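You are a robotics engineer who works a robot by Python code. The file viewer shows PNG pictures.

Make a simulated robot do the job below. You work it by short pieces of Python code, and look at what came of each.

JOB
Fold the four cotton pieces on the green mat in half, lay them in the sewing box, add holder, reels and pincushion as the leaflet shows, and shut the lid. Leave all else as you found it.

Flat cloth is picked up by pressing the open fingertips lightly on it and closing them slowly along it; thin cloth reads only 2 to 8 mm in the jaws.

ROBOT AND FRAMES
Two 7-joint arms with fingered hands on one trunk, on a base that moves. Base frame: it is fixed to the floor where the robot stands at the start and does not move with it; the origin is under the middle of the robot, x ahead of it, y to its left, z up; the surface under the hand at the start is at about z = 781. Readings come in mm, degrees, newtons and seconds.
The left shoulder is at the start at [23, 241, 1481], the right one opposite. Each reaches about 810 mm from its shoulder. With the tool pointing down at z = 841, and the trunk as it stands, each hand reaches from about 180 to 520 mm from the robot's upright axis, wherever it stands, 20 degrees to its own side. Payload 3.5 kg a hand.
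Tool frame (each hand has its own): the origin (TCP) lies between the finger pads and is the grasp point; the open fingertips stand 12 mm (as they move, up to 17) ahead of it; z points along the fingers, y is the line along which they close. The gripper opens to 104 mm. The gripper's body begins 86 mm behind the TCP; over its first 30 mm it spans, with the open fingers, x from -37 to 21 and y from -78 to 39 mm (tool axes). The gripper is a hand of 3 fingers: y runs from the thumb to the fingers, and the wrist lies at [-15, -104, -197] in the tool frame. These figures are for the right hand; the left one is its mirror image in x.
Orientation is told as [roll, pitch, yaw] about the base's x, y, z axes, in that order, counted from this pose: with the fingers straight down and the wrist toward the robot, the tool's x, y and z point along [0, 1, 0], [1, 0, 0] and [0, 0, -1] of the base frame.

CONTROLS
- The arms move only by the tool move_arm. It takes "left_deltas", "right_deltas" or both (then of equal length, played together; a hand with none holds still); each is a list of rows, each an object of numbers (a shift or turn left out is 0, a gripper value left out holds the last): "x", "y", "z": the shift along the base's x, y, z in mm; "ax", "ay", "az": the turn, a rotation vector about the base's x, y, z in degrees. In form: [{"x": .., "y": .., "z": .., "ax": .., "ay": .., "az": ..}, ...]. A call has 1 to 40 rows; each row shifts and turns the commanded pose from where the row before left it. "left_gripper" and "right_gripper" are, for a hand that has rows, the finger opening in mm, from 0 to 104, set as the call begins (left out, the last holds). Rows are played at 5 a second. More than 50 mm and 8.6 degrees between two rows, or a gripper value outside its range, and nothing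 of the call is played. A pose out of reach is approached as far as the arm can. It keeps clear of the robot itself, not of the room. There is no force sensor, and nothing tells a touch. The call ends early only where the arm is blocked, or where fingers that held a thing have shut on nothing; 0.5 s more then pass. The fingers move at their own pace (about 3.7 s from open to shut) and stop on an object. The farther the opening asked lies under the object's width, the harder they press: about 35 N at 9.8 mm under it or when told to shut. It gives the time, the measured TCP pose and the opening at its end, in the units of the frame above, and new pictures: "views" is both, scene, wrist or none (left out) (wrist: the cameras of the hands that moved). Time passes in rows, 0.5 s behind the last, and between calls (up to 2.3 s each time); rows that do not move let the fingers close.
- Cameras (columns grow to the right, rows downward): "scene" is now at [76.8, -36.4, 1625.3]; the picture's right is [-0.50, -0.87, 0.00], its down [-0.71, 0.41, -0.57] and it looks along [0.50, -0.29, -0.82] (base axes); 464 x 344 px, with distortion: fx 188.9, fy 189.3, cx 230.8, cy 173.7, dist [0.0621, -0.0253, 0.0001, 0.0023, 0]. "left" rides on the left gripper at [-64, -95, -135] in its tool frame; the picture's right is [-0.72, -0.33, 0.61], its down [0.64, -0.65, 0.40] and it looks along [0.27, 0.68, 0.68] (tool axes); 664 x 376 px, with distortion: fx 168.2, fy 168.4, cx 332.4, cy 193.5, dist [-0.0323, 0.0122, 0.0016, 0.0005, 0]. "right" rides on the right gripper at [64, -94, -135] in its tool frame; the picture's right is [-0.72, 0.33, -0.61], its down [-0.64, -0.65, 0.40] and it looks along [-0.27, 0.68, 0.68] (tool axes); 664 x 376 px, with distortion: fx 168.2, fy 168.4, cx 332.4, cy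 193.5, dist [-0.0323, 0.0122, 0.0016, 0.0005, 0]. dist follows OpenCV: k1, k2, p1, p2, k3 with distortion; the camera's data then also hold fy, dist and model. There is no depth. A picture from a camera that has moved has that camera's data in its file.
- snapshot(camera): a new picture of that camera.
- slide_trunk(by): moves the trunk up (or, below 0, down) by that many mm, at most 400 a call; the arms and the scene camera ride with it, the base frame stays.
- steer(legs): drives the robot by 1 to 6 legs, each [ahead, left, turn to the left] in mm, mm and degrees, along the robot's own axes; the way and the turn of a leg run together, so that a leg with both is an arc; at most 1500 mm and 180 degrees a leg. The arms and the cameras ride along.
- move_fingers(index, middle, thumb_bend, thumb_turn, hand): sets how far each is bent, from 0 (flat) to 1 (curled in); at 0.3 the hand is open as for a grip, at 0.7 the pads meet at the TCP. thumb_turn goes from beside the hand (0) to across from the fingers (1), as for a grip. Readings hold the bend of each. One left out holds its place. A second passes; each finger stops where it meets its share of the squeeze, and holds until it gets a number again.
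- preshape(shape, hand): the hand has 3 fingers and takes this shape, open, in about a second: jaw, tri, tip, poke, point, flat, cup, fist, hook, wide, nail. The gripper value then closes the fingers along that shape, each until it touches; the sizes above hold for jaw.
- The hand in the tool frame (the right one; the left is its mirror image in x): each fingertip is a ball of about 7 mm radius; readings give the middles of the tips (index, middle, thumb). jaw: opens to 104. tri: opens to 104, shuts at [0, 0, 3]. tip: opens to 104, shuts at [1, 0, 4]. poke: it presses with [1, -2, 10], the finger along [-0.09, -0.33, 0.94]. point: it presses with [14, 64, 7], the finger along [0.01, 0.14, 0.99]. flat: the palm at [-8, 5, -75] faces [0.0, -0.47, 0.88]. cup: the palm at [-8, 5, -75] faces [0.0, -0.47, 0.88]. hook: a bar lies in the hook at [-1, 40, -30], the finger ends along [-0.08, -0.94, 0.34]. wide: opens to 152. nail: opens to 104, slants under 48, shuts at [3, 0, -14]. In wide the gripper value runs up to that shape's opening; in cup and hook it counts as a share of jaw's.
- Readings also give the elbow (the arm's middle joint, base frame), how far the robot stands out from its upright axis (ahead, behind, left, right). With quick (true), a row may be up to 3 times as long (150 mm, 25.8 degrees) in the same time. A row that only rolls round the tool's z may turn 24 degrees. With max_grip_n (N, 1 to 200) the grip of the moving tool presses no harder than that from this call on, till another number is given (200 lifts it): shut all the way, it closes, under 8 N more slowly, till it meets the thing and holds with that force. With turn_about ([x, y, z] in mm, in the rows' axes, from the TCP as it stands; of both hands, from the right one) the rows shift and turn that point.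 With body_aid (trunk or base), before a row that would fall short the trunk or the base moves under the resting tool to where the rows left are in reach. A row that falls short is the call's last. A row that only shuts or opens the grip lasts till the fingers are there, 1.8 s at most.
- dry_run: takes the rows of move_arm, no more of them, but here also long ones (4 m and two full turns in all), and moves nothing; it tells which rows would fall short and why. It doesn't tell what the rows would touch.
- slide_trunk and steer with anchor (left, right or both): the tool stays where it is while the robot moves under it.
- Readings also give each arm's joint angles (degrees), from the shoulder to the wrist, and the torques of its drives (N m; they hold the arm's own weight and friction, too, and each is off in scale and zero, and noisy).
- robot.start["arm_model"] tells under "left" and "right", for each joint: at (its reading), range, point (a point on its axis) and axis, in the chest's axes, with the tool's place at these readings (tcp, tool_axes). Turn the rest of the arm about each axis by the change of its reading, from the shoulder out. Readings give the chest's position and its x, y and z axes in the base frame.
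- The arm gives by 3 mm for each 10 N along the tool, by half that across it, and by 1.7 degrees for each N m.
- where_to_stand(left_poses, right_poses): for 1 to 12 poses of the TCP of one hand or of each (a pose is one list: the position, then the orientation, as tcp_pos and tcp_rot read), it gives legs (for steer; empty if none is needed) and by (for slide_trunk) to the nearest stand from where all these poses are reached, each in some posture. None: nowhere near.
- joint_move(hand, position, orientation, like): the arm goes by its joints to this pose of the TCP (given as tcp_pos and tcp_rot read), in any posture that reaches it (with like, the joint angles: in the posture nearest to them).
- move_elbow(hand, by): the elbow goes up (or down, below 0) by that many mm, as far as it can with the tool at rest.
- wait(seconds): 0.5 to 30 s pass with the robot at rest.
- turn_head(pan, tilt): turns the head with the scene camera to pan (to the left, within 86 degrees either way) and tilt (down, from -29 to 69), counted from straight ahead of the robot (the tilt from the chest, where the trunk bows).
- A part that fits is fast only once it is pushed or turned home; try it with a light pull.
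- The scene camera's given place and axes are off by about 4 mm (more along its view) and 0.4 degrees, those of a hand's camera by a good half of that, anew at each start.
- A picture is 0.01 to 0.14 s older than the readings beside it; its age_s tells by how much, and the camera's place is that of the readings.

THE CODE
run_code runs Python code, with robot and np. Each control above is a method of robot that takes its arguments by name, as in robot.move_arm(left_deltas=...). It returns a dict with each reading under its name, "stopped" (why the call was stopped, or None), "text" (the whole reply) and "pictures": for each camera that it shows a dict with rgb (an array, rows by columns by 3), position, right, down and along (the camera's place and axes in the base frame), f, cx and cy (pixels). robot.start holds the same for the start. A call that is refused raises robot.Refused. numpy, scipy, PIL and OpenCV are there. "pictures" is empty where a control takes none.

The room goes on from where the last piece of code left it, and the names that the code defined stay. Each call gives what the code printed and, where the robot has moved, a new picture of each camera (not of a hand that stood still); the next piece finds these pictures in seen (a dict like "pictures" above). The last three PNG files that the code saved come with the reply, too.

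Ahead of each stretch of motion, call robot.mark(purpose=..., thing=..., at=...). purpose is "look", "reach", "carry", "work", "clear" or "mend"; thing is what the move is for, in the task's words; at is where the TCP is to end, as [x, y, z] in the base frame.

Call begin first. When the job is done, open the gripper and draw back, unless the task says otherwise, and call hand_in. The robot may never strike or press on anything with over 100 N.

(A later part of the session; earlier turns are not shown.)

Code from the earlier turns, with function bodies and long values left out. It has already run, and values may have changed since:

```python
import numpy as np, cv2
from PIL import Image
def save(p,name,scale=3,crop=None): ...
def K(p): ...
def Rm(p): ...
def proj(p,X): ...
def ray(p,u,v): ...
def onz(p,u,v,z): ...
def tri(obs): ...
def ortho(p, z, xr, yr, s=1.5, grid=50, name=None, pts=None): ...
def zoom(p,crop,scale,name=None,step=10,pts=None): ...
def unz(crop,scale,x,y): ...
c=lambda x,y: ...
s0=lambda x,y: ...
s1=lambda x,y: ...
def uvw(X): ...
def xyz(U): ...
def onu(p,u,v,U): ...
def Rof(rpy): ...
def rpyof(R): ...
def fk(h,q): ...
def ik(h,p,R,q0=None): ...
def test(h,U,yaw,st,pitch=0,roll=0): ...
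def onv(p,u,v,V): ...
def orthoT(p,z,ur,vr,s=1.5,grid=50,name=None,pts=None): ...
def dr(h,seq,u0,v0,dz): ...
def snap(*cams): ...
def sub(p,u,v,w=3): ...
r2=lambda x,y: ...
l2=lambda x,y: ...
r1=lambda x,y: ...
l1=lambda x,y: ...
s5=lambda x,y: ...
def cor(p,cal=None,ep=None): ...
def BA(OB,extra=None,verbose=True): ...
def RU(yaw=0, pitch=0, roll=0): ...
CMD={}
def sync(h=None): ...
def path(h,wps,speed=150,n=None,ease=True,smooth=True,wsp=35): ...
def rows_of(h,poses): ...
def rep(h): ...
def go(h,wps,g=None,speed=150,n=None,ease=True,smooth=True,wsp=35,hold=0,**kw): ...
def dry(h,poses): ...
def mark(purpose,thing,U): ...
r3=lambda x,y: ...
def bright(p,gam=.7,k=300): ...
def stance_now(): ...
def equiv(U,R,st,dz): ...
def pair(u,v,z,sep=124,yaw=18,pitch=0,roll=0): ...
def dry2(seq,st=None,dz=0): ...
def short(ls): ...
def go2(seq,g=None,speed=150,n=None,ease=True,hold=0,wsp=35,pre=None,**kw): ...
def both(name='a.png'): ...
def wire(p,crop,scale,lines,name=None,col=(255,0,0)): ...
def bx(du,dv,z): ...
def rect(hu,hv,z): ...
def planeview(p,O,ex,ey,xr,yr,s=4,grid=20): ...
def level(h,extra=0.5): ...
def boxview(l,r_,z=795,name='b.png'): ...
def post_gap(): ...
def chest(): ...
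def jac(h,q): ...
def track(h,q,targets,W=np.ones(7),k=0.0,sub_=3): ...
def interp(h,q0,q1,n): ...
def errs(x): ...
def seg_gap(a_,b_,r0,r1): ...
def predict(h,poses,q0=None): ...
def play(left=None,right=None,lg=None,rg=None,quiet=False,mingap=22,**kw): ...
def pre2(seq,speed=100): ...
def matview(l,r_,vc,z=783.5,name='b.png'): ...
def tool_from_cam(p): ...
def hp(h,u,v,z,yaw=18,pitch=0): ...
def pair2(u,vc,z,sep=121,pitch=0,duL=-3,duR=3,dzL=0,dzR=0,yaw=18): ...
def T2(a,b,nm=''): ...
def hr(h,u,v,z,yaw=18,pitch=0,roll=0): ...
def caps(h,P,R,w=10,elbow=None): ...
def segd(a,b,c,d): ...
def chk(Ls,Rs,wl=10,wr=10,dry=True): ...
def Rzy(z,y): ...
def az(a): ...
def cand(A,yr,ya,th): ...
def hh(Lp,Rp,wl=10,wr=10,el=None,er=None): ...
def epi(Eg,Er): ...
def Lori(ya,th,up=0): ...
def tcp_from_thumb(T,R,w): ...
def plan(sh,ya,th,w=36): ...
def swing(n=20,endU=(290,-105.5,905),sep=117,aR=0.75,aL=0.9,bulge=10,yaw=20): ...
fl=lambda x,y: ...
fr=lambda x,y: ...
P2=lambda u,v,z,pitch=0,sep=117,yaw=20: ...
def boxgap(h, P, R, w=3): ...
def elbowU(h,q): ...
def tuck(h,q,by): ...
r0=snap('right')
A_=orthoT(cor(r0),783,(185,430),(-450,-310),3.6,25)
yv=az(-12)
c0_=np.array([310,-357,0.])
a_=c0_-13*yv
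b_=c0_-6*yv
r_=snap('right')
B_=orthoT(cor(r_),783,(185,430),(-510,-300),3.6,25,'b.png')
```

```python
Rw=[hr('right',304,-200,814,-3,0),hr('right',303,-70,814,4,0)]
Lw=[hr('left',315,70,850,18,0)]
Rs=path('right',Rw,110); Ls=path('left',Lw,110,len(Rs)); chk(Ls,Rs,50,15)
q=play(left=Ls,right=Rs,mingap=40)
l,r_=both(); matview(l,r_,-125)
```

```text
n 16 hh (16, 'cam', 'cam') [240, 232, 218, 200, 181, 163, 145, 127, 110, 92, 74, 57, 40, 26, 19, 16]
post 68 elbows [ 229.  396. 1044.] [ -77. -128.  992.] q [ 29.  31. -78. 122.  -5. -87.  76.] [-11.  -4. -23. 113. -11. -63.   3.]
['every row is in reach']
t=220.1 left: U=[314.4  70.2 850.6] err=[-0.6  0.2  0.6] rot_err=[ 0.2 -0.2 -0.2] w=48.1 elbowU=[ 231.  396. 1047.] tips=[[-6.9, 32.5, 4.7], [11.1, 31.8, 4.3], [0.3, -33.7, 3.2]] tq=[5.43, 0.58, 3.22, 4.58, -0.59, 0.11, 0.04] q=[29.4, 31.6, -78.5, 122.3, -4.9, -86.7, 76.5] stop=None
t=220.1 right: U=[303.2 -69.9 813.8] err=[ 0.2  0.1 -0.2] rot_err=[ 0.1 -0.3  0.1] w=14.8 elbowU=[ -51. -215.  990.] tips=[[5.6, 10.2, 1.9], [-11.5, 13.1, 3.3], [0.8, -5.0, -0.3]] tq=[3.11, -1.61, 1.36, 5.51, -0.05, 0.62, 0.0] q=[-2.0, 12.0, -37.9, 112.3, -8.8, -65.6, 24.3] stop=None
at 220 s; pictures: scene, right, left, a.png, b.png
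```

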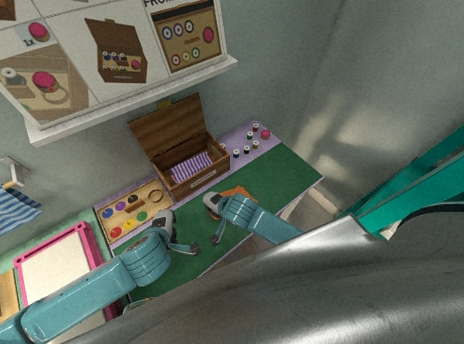

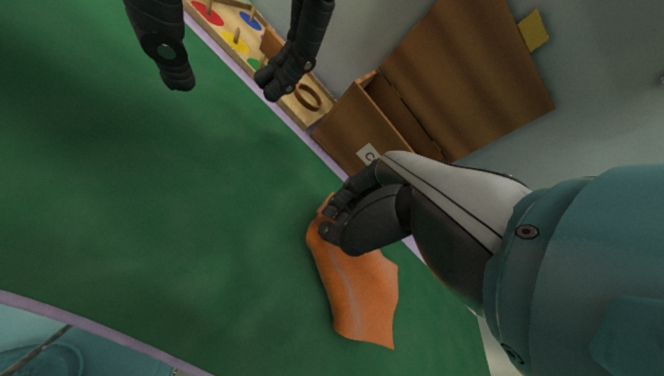

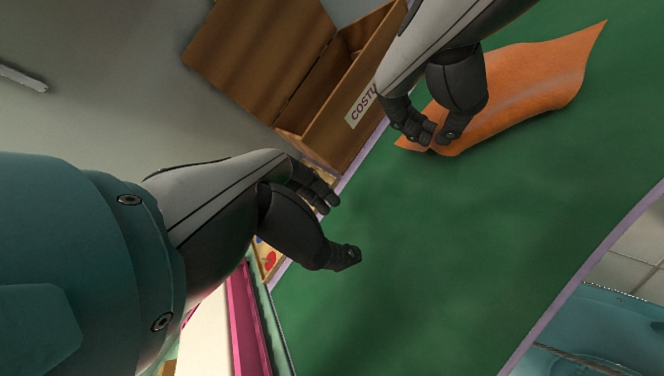

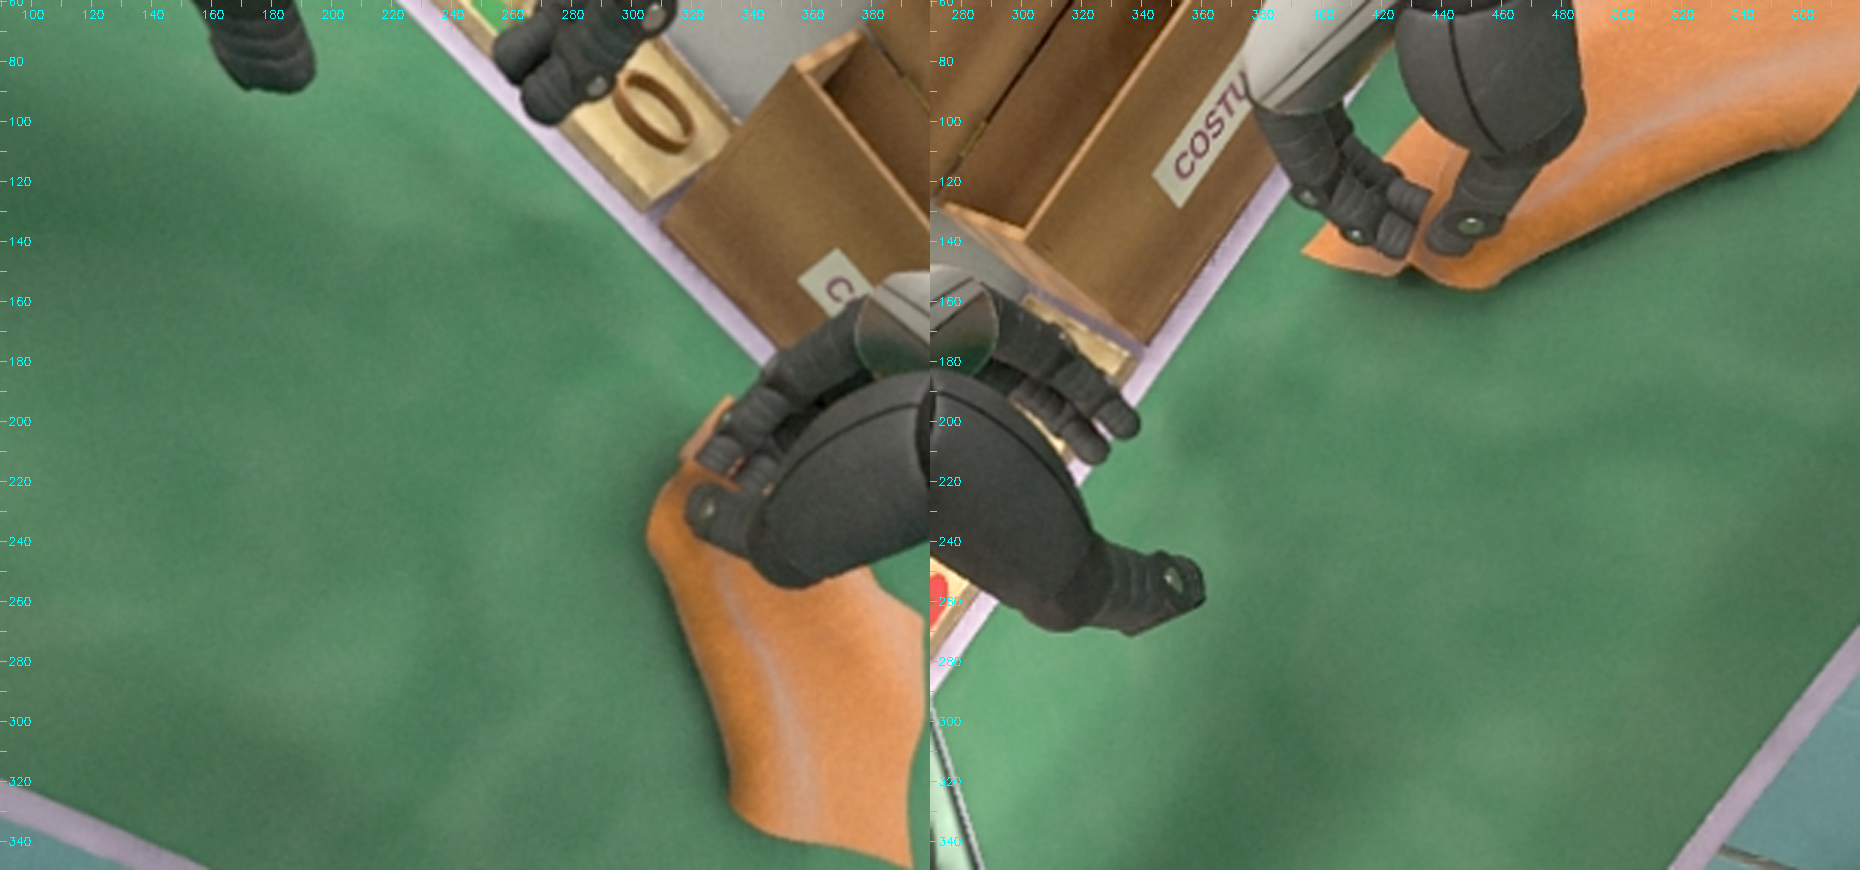

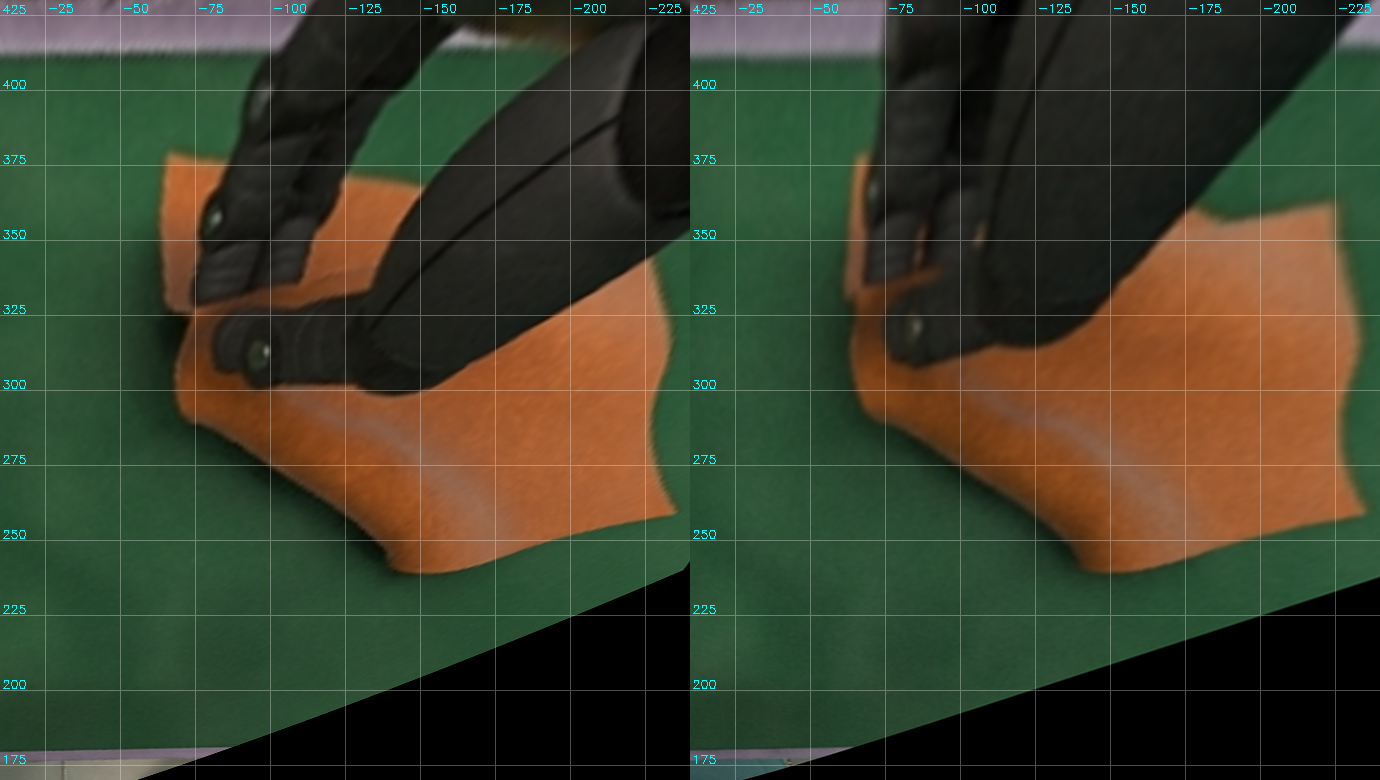

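```python
mark('reach','orange cotton piece, both ends of the middle line',[305,-140,850])
q=go('right',[hr('right',303,-70,816,4,0)],g=50,n=2,hold=1)
sync('right')
Rw=[hr('right',303,-85,850,7,0),hr('right',303,-205,862,18,0)]
Lw=[hr('left',313,55,852,18,0),hr('left',303,-68,852,18,0)]
Rs=path('right',Rw,120); Ls=path('left',Lw,120,len(Rs)); chk(Ls,Rs,50,50)
q=play(left=Ls,right=Rs,mingap=40)
l,r_=both(); matview(l,r_,-145); print(post_gap())
```

```text
t=221.2 right: U=[303.3 -70.1 814.9] err=[ 0.3 -0.1 -1.1] rot_err=[ 0.1 -0.3  0.2] w=48.5 elbowU=[ -51. -215.  990.] tips=[[6.0, 32.6, 4.4], [-10.6, 32.3, 4.2], [-0.7, -32.3, 2.5]] tq=[3.59, -2.0, 1.19, 5.17, -0.18, 0.54, 0.04] q=[-2.0, 12.0, -37.8, 112.5, -8.7, -65.8, 24.2] stop=None
n 9 hh (-9, 'cam', 'cam') [11, -3, -9, -9, -6, 1, 12, 24, 28]
post 10 elbows [ 230.  257. 1028.] [ -55. -345. 1041.] q [ 33.   5. -80. 100.  -6. -91.  76.] [  2.  37. -25. 119.  30. -62.   5.]
['every row is in reach']
NOT PLAYED: post gap 10 [array([ -50., -218.,  990.]), array([ -45., -256.,  998.]), array([ -51., -319., 1025.])]
130
at 221 s; pictures: scene, right, a.png, b.png
```

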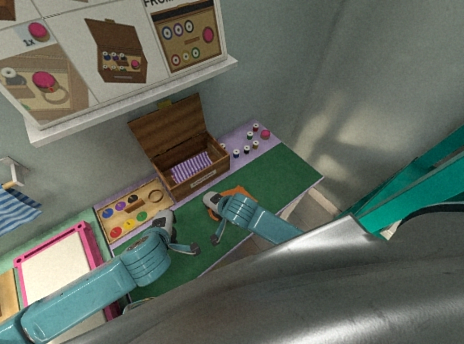

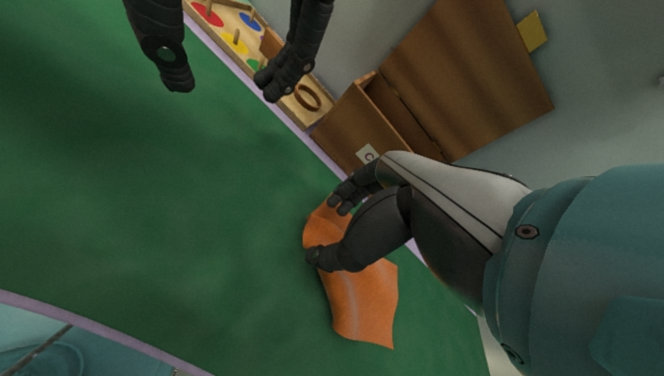

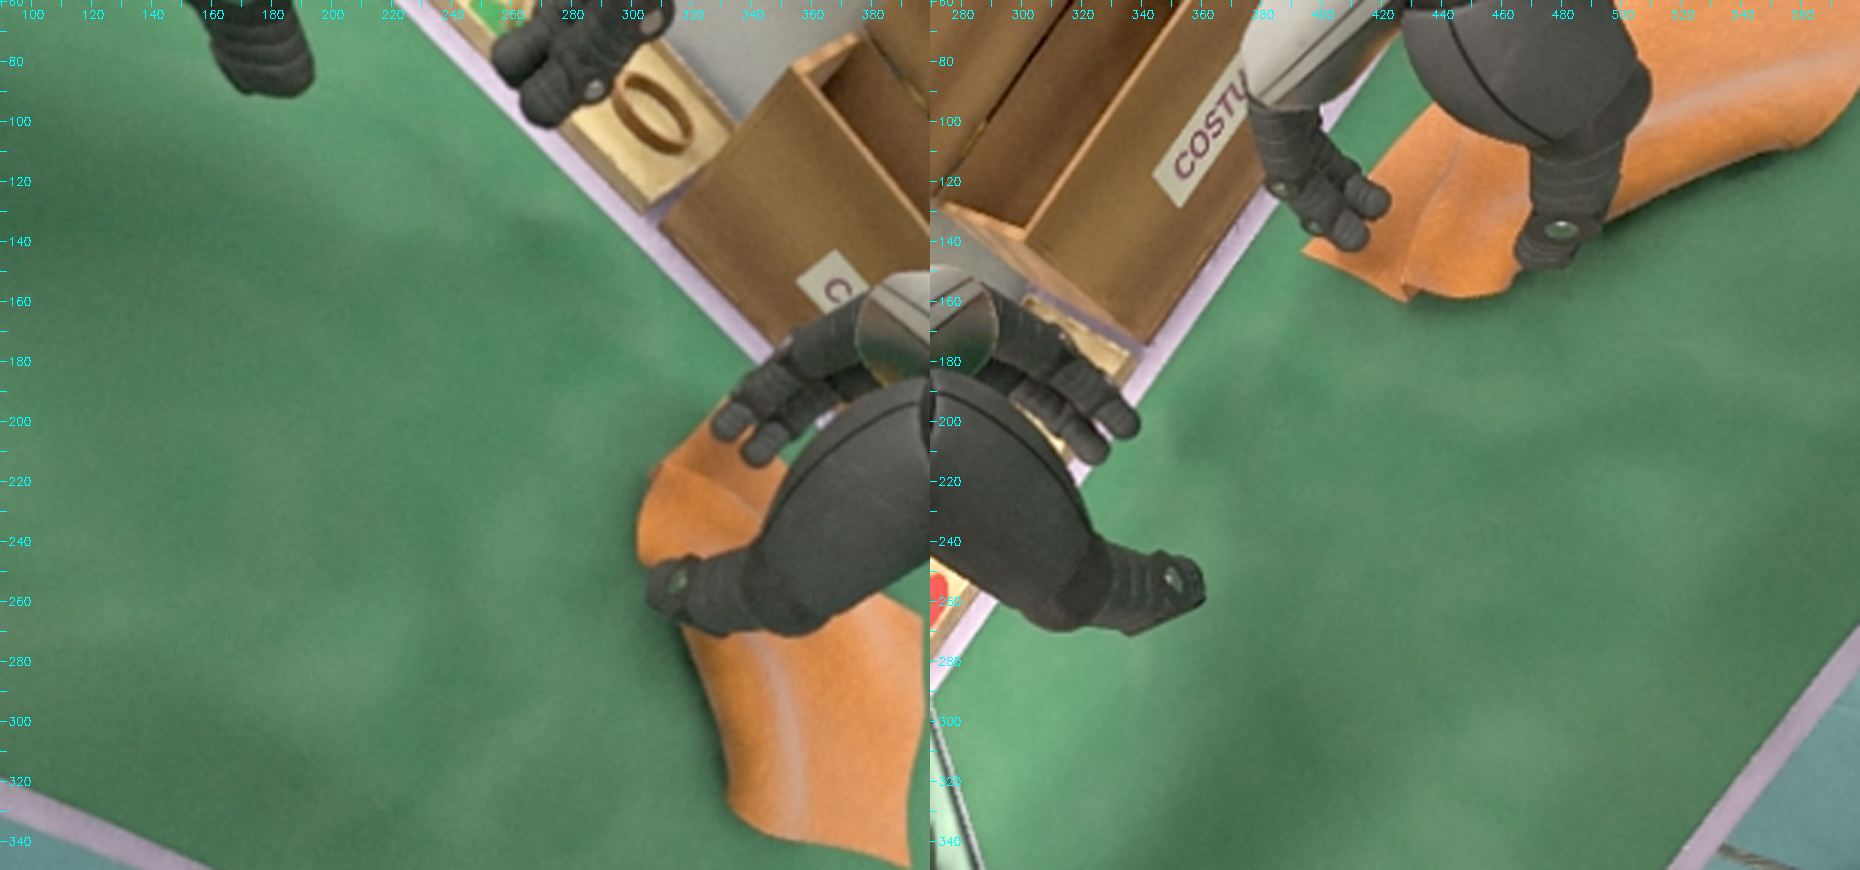

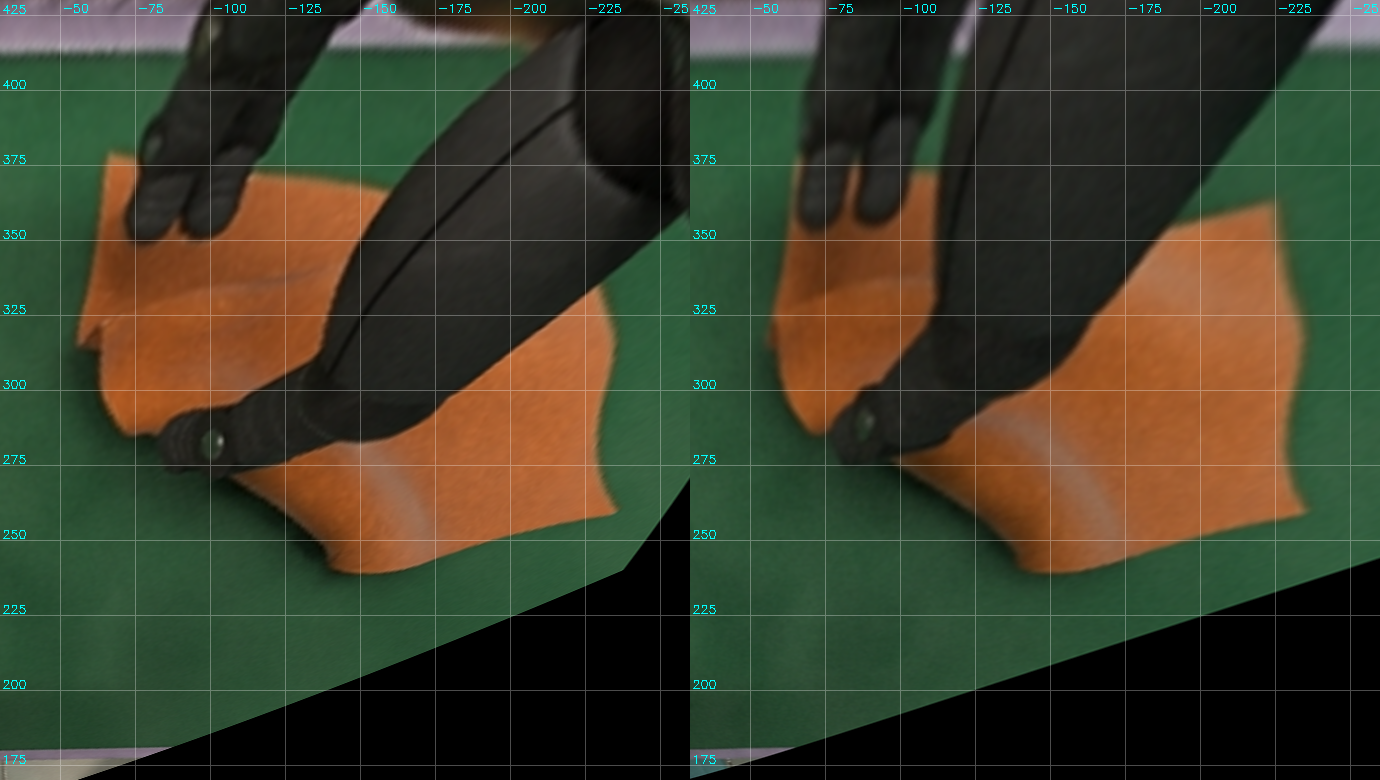

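```python
Rw=[hr('right',303,-82,842,7,0),hr('right',303,-140,855,14,0)]
Lw=[hr('left',314,68,851,18,0),hr('left',310,15,852,18,0)]
Rs=path('right',Rw,110); Ls=path('left',Lw,110,len(Rs)); Ls=[CMD['left']]*2+path('left',Lw[1:],110,len(Rs)-2); chk(Ls,Rs,50,50)
q=play(left=Ls,right=Rs,mingap=45)
LAST=robot.move_elbow(hand='right',by=-25); print(LAST['stopped'],uvw(LAST['right_elbow']).round(),LAST['right_joint angles'],post_gap())
Rs=path('right',[hr('right',303,-205,860,18,0)],100,5); Ls=path('left',[hr('left',303,-68,852,18,0)],100,5); chk(Ls,Rs,50,50)
```

```text
n 6 hh (15, 'cam', 'cam') [15, 20, 25, 29, 36, 38]
post 60 elbows [ 234.  340. 1032.] [ -47. -293. 1012.] q [ 31.  21. -79. 115.  -5. -90.  76.] [  2.  26. -31. 121.  14. -68.  13.]
['every row is in reach']
t=222.9 left: U=[309.8  14.7 852.7] err=[-0.2 -0.3  0.7] rot_err=[ 0.1 -0.1 -0.2] w=48.1 elbowU=[ 234.  340. 1032.] tips=[[-6.9, 32.5, 4.7], [11.1, 31.8, 4.3], [0.3, -33.7, 3.2]] tq=[5.86, -0.88, 3.21, 4.5, -0.67, 0.12, 0.04] q=[31.2, 20.6, -79.2, 115.1, -5.3, -90.4, 75.8] stop=None
t=222.9 right: U=[ 303.8 -139.7  856.4] err=[0.8 0.3 1.4] rot_err=[-0.   0.2  0.1] w=48.8 elbowU=[ -46. -292. 1011.] tips=[[6.0, 32.6, 4.4], [-10.6, 32.3, 4.2], [-0.7, -32.3, 2.5]] tq=[4.43, 0.89, 2.48, 4.69, -0.13, 0.49, 0.09] q=[2.0, 26.1, -30.8, 121.1, 14.0, -68.2, 12.7] stop=None
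None [ -64. -209.  990.] [-5.6, 9.8, -16.8, 121.1, 11.4, -72.4, -7.0] 138
n 5 hh (28, 'cam', 'cam') [37, 34, 32, 29, 28]
post 92 elbows [ 230.  257. 1028.] [ -66. -262. 1002.] q [ 33.   5. -80. 100.  -6. -91.  76.] [ -4.  19.  -9. 119.  27. -71. -14.]
['every row is in reach']
at 224 s; pictures: scene, right, left
```

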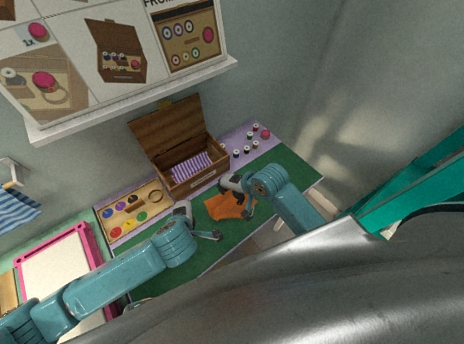

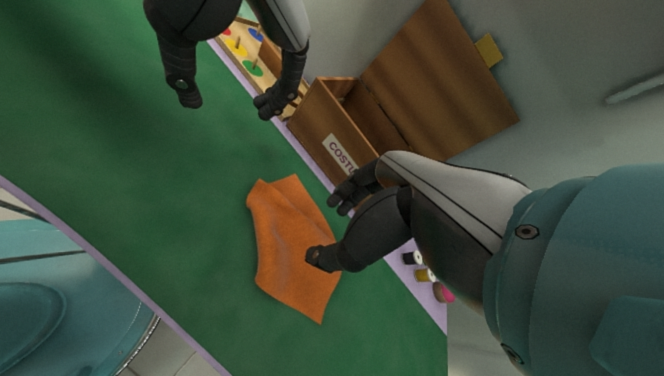

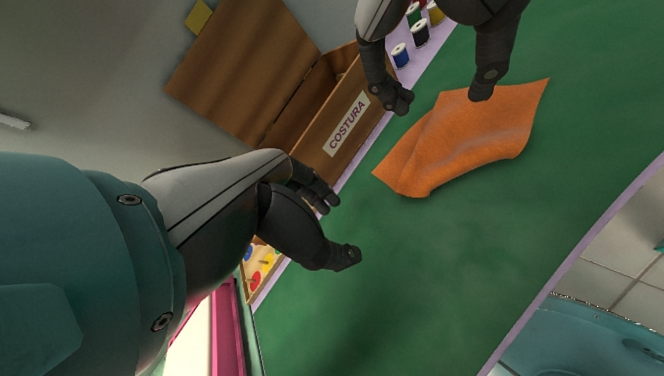

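```python
lA,rA=snap('left','right')
q=play(left=Ls,right=Rs,mingap=45)
l,r_=snap('left','right'); s=snap('scene')
def enh(p,gain=1.0):
    q_=dict(bright(p)); im=q_['rgb'].astype(np.float32); bl=cv2.GaussianBlur(im,(0,0),6); sm=cv2.GaussianBlur(im,(0,0),0.7)
    q_['rgb']=np.clip(bl+(sm-bl)*2.2,0,255).astype(np.uint8); return q_
Image.fromarray(np.hstack([zoom(enh(r_),(200,130,370,290),5.5),zoom(enh(l),(310,130,480,290),5.5)])).save('a.png')
Image.fromarray(np.hstack([zoom(enh(rA),(220,160,370,340),5),zoom(enh(lA),(360,50,560,230),5)])).save('b.png')
matview(l,r_,-145,name='c.png'); print(post_gap())
```

```text
t=225.5 left: U=[302.7 -68.5 852.7] err=[-0.3 -0.5  0.7] rot_err=[ 0.2 -0.1 -0.2] w=48.1 elbowU=[ 228.  256. 1027.] tips=[[-6.9, 32.5, 4.7], [11.1, 31.8, 4.3], [0.3, -33.7, 3.2]] tq=[6.42, -3.82, 2.89, 4.32, -0.67, 0.25, 0.09] q=[33.0, 4.8, -79.3, 100.1, -6.4, -91.3, 75.1] stop=None
t=225.5 right: U=[ 302.8 -205.3  860.3] err=[-0.2 -0.3  0.3] rot_err=[-0.2  0.2 -0.2] w=48.9 elbowU=[ -66. -280. 1008.] tips=[[6.0, 32.6, 4.4], [-10.6, 32.3, 4.2], [-0.7, -32.3, 2.5]] tq=[4.56, 1.96, 2.33, 5.07, 0.05, 0.45, 0.09] q=[-3.1, 22.9, -12.0, 119.3, 27.5, -69.5, -9.9] stop=None
67
at 225 s; pictures: scene, right, left, a.png, b.png, c.png
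```

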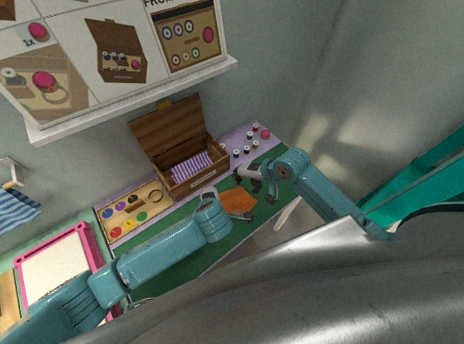

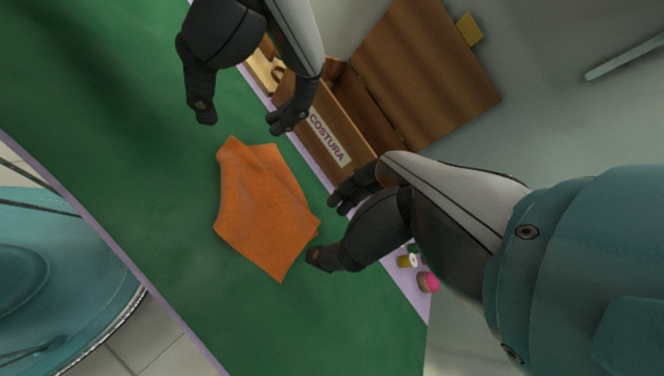

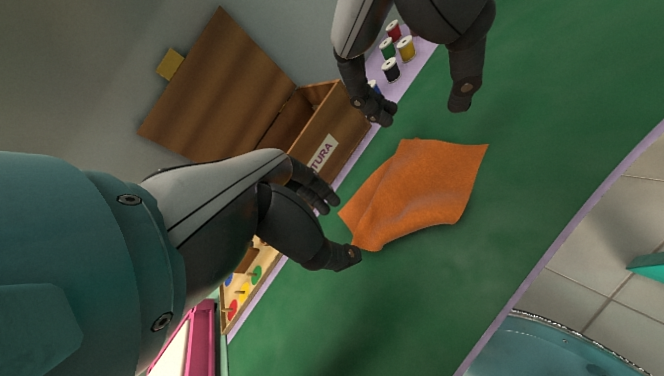

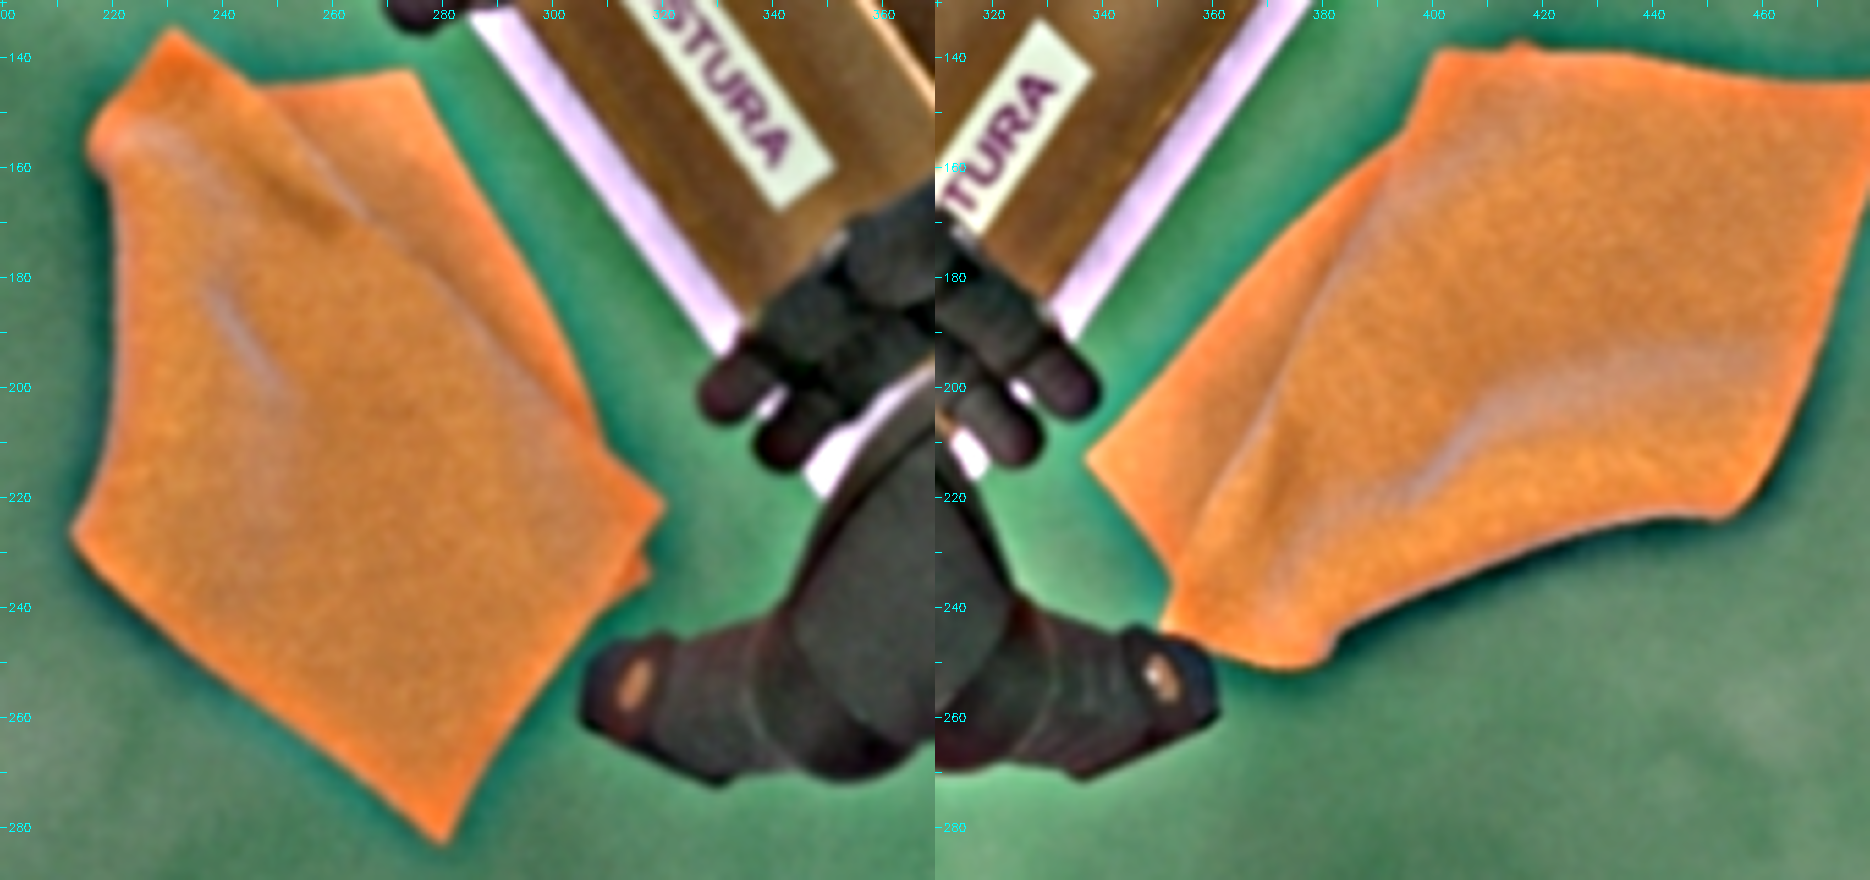

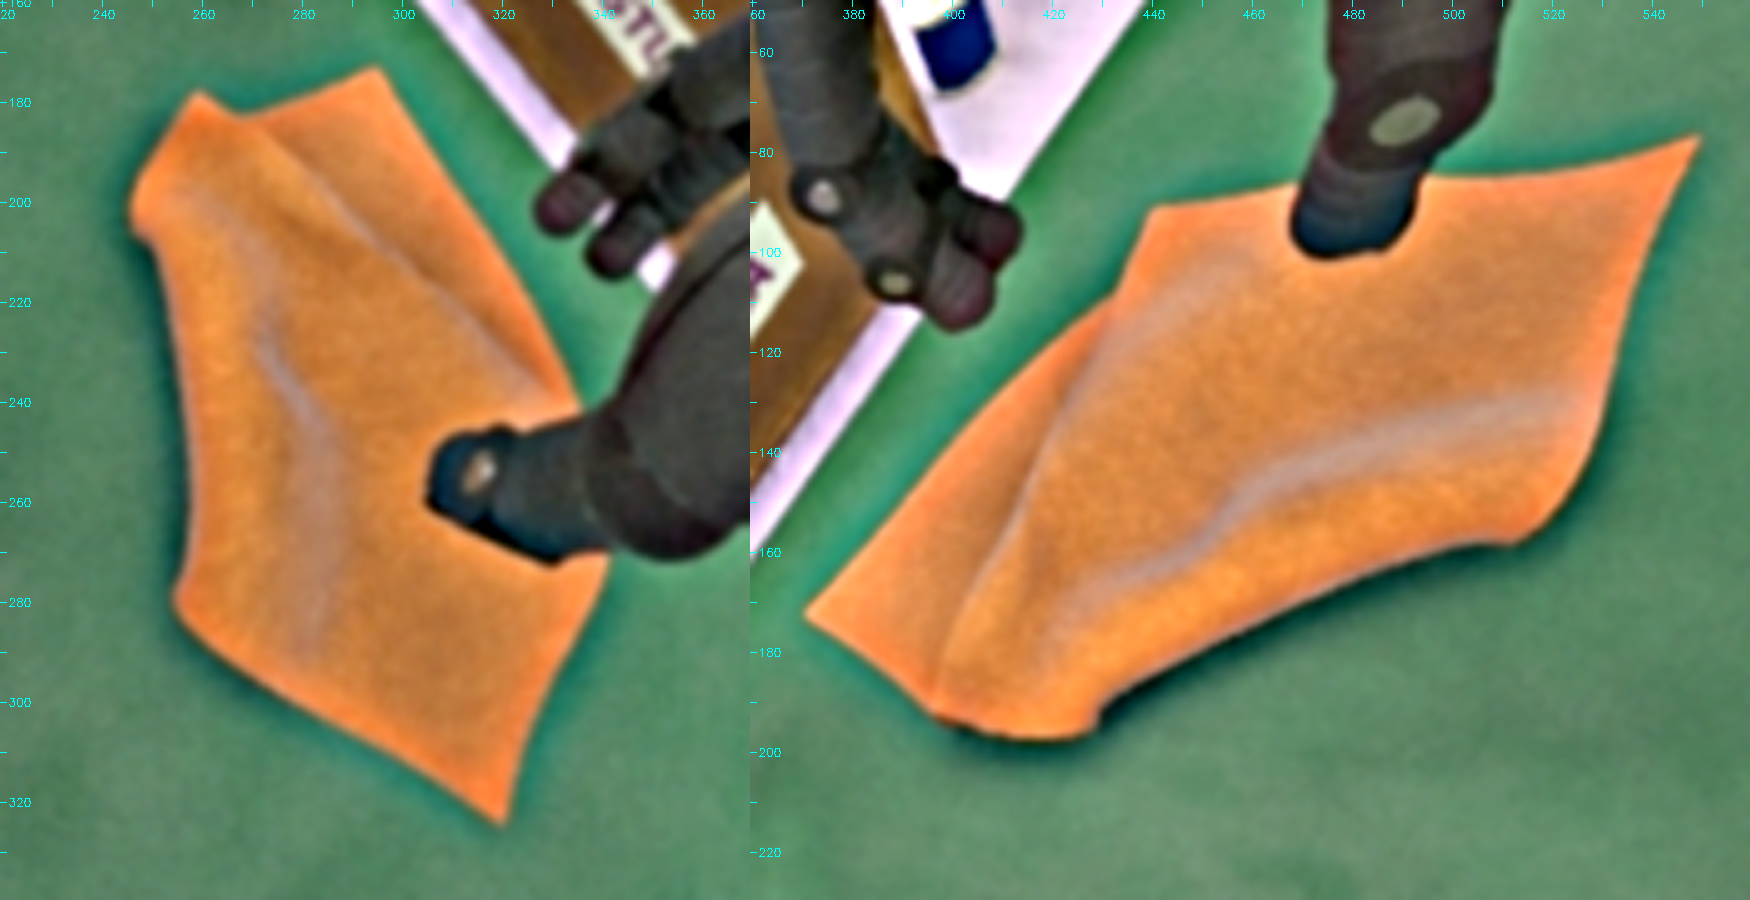

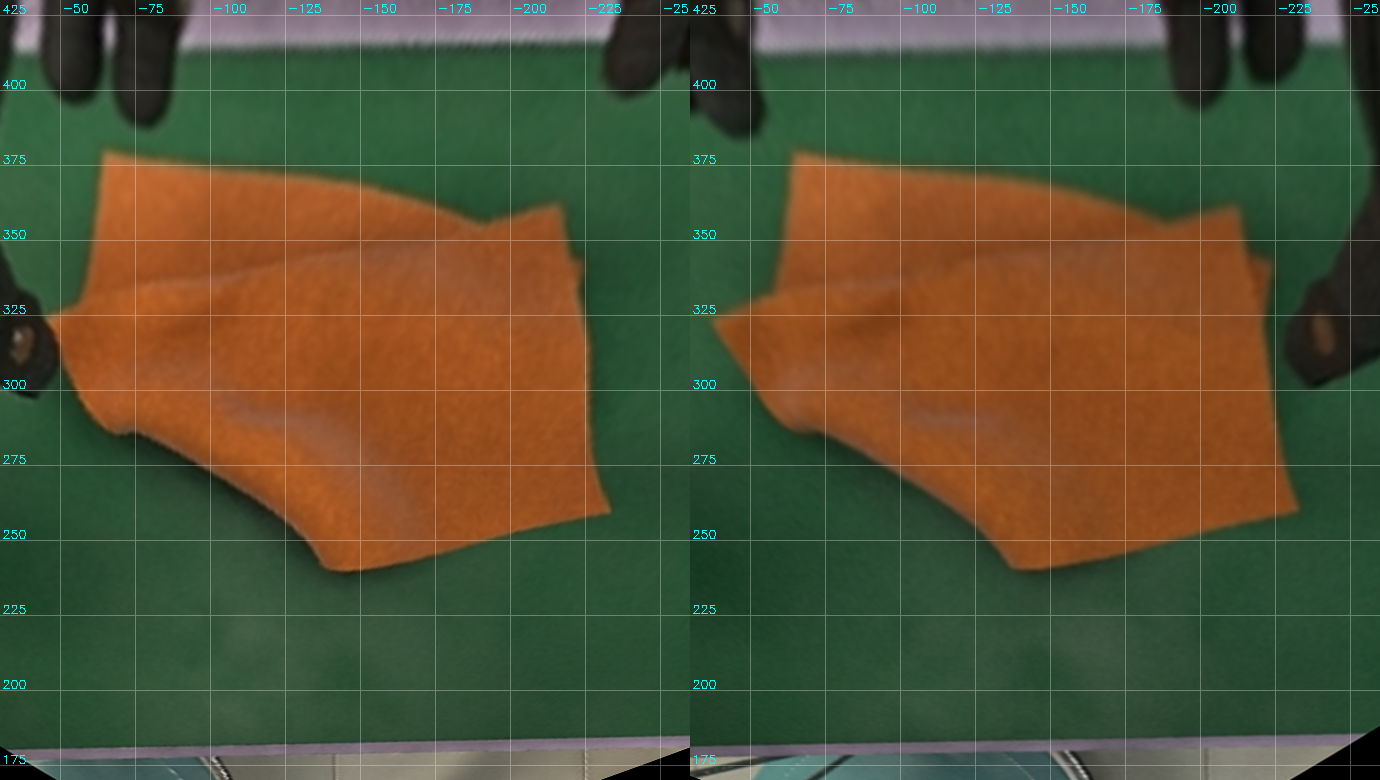

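```python
cl,cr,clA,crA=cor(l),cor(r_),cor(lA),cor(rA)
def TN(obs,nm=''):
    X,e=tri(obs); print(nm,uvw(X).round(1),e); return uvw(X)
TN([(cr,230.7,134),(crA,258.6,177),(clA,395.5,192)],'CL')
TN([(cr,320.5,221.3),(cl,401,138),(clA,439.5,91)],'CR')
TN([(cr,317.7,233.8),(cl,416,136.5)],'FR')
TN([(cr,279.6,283),(cl,489,144),(crA,320,325),(clA,549.5,76)],'NR')
TN([(cr,274.5,142),(cl,336.5,212.5),(crA,294.8,172.3),(clA,370,172)],'FL')
TN([(cr,212,226.5),(cl,453.5,224),(crA,254,280),(clA,512,158.5)],'nearroll')
def mask(p):
    im=p['rgb'].astype(float); r,g,b=im[...,0],im[...,1],im[...,2]; return cv2.GaussianBlur(((r-g)/(r+g+1)).astype(np.float32),(0,0),.6)
def outline(p,crop,th=-0.03,up=6):
    x0,y0,x1,y1=crop; m=cv2.resize(mask(p)[y0:y1,x0:x1],None,fx=up,fy=up,interpolation=cv2.INTER_CUBIC)>th
    c=max(cv2.findContours(m.astype(np.uint8),cv2.RETR_EXTERNAL,cv2.CHAIN_APPROX_NONE)[0],key=len)[:,0,:]
    return (c+.5)/up-.5+[x0,y0]
def epi2(pa,A_,pb,B_):
    out=[]
    for a in A_:
        res=[tri([(pa,*a),(pb,*b)]) for b in B_]; k=np.argmin([np.abs(z[1]).sum() for z in res]); out.append(uvw(res[k][0])); print(np.round(a),np.round(B_[k]),out[-1].round(1),round(float(np.abs(res[k][1]).sum()),1))
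    return np.array(out)
def poly(P,n=20):
    P=np.array(P,float); return np.array([P[i]+(P[i+1]-P[i])*t for i in range(len(P)-1) for t in np.linspace(0,1,n)])
print('right edge'); E=epi2(cr,[(283,276.5),(289,266),(298,254),(307,242),(313,231),(317,226)],cl,poly([(489,144),(465,144.2),(450,142),(435,139),(420,138.5),(401,138)]))
print('left edge'); E2=epi2(crA,[(256,181),(251,188),(246.5,195),(244.8,201),(245.5,206)],clA,poly([(395.5,192),(402,194.5),(412,197.5),(422,197.5),(429,195),(430,191)]))
print('ridge'); E3=epi2(crA,[(268,183),(282,194),(296,207),(310,222),(324,236)],clA,poly([(397,190),(400,178),(406,165),(413,153),(419,140),(426,124),(432,108),(439.5,91)]))
```

```text
CL [308.8 -51.5 806.7] [array([-0.3, -0.1]), array([0.1, 0.3]), array([-0.4, -0.1])]
CR [ 352.9 -210.6  794.7] [array([ 0.4, -0.2]), array([0.1, 0.2]), array([0.4, 0. ])]
FR [ 339.2 -222.4  787.6] [array([-0.2,  0.2]), array([-0.3, -0.1])]
NR [ 257.8 -231.2  787.5] [array([-0.3,  0.1]), array([-0.4, -0.6]), array([ 0.2, -0.3]), array([0.6, 0.3])]
FL [378.1 -65.2 785.3] [array([-0.3, -0.1]), array([0.1, 0.1]), array([0.5, 0.1]), array([-0.1,  0.1])]
nearroll [ 240.1 -137.9  785.3] [array([0.4, 0.1]), array([-0.1, -0.3]), array([-0.2, -0.6]), array([0.9, 0. ])]
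right edge
[283. 276.] [479. 144.] [ 265.8 -229.4  786. ] 0.0
[289 266] [464. 144.] [ 278.4 -225.6  786.7] 0.0
[298 254] [448. 142.] [ 294.6 -222.   791.1] 0.4
[307 242] [430. 139.] [ 313.  -218.2  795.3] 0.4
[313 231] [416. 138.] [ 328.1 -212.3  799.4] 0.4
[317 226] [409. 138.] [ 339.  -211.3  798.1] 0.4
left edge
[256 181] [400. 194.] [305. -53. 803.] 0.2
[251 188] [408. 196.] [297.8 -56.  796.7] 0.2
[246. 195.] [417. 198.] [288.8 -60.1 794.6] 0.0
[245. 201.] [424. 197.] [283.5 -64.8 793.1] 0.0
[246. 206.] [429. 195.] [281.5 -69.7 790.3] 0.0
ridge
[268 183] [400. 180.] [308.8 -64.7 814.6] 0.0
[282 194] [407. 162.] [310.1 -85.1 820.4] 0.0
[296 207] [416. 146.] [ 313.9 -107.2  820. ] 0.0
[310 222] [419. 139.] [ 340.6 -138.2  784.2] 0.0
[324 236] [423. 130.] [ 373.3 -181.7  742.9] 0.0
at 225 s; pictures: none, as the robot has not moved
```

```python
mark('reach','orange cotton piece, left end of the middle line',[306,-71,803])
Ls=path('left',[hr('left',305,-71,804,12,0)],60); chk(Ls,[CMD['right']],40,50,dry=False)
q=play(left=Ls,lg=42)
l,r_=snap('left','right')
Image.fromarray(np.hstack([zoom(enh(r_),(190,100,340,260),6),zoom(enh(l),(300,130,450,290),6)])).save('a.png')
```

```text
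n 6 hh (27, 'cam', 'cam') [27, 27, 28, 30, 34, 36]
post 75 elbows [ 210.  245. 1020.] [ -66. -280. 1008.] q [ 30.   2. -80.  89. -11. -86.  82.] [ -3.  23. -12. 119.  28. -69. -10.]
t=227.0 left: U=[305.1 -70.9 803.9] err=[ 0.1  0.1 -0.1] rot_err=[ 0.4  0.  -0. ] w=43.2 elbowU=[ 211.  243. 1020.] tips=[[-5.8, 27.9, 3.3], [10.7, 29.3, 4.3], [0.3, -29.5, 2.2]] tq=[6.17, -5.29, 2.99, 4.47, -0.68, 0.17, 0.05] q=[30.4, 1.7, -80.4, 88.5, -10.3, -86.4, 82.2] stop=None
at 227 s; pictures: scene, left, a.png
```

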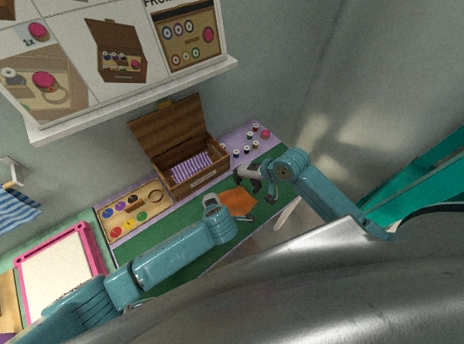

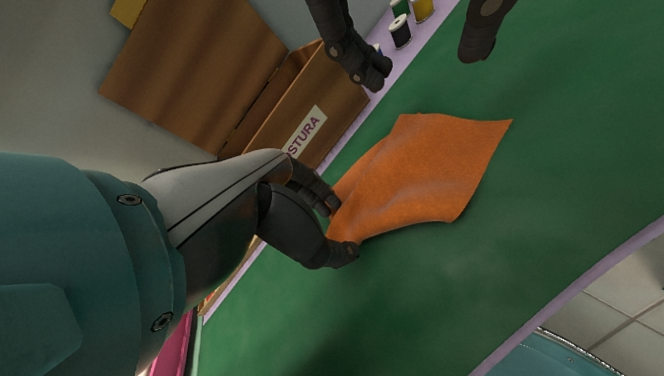

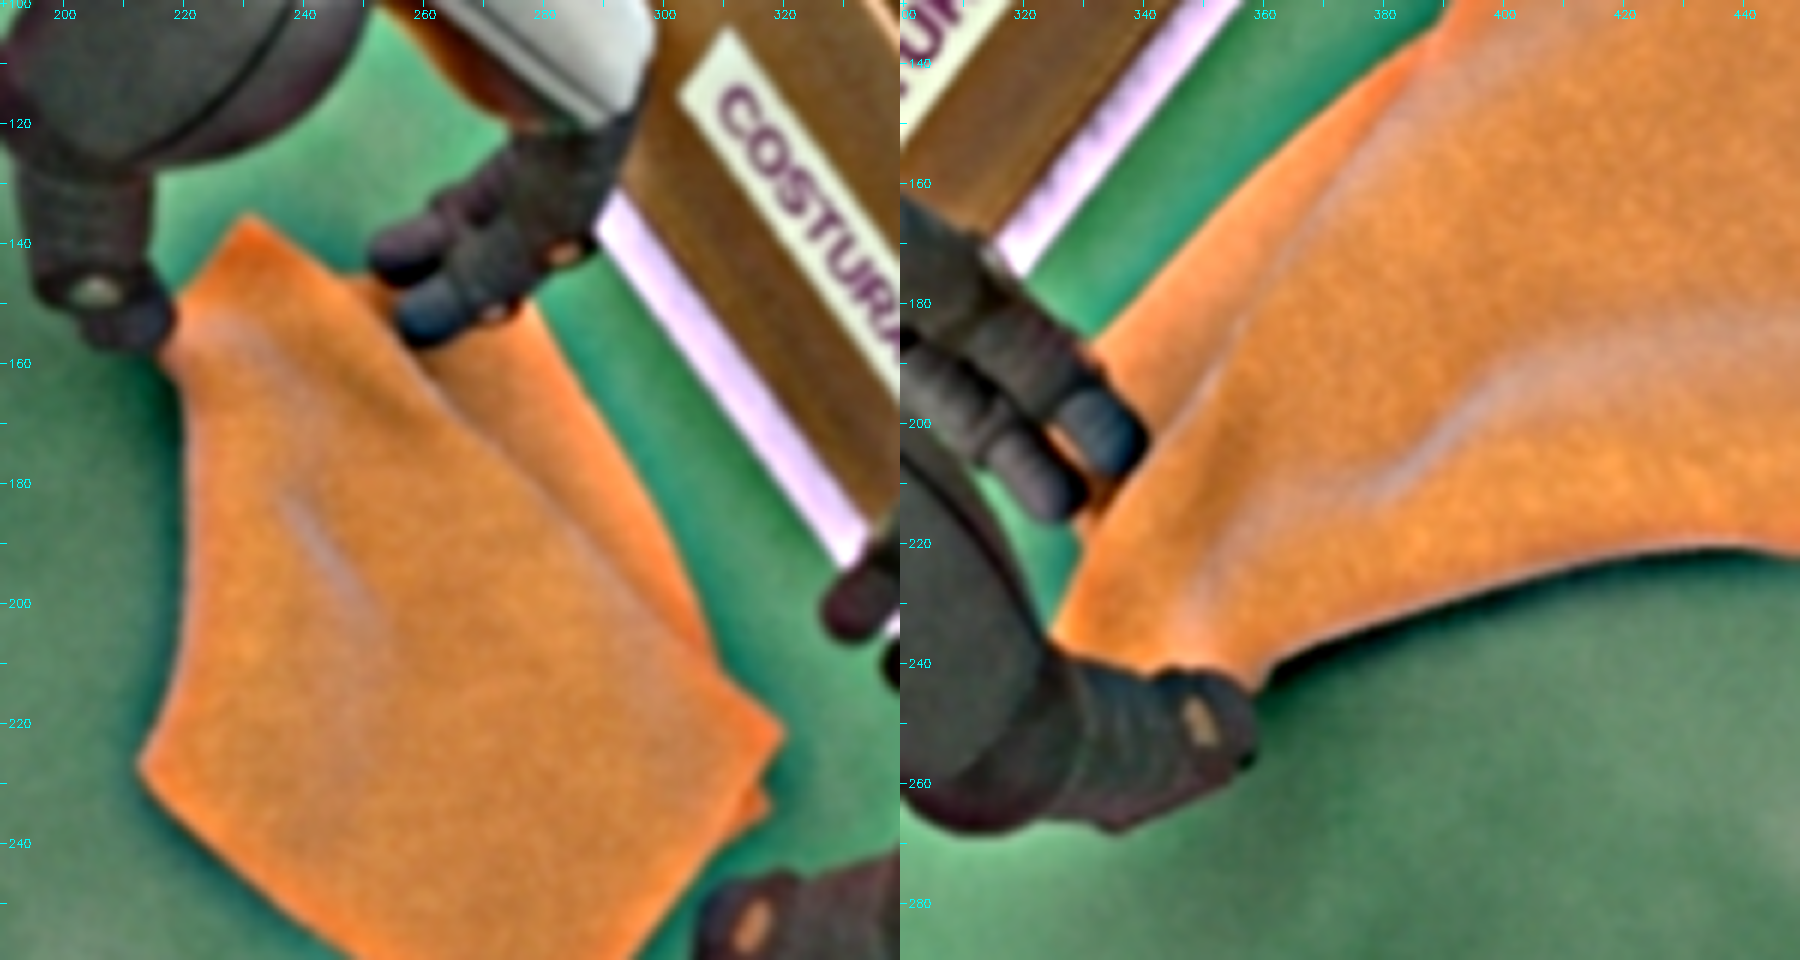

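```python
q=go('left',[hr('left',308,-75,800,12,0)],n=3,hold=10,g=0,max_grip_n=7)
l,r_=snap('left','right')
Image.fromarray(np.hstack([zoom(enh(r_),(190,100,340,260),6),zoom(enh(l),(300,130,450,290),6)])).save('a.png')
```

```text
t=229.7 left: U=[308.1 -75.4 800.6] err=[ 0.1 -0.4  0.6] rot_err=[ 0.3  0.  -0.1] w=0.0 elbowU=[ 211.  239. 1021.] tips=[[-5.5, 3.9, 5.0], [11.0, 1.2, 3.6], [0.6, -9.4, 3.9]] tq=[6.59, -4.97, 2.83, 4.41, -0.59, 0.1, 0.01] q=[30.6, 0.9, -80.3, 86.6, -10.3, -85.3, 82.2] stop=None
at 230 s; pictures: scene, left, a.png
```

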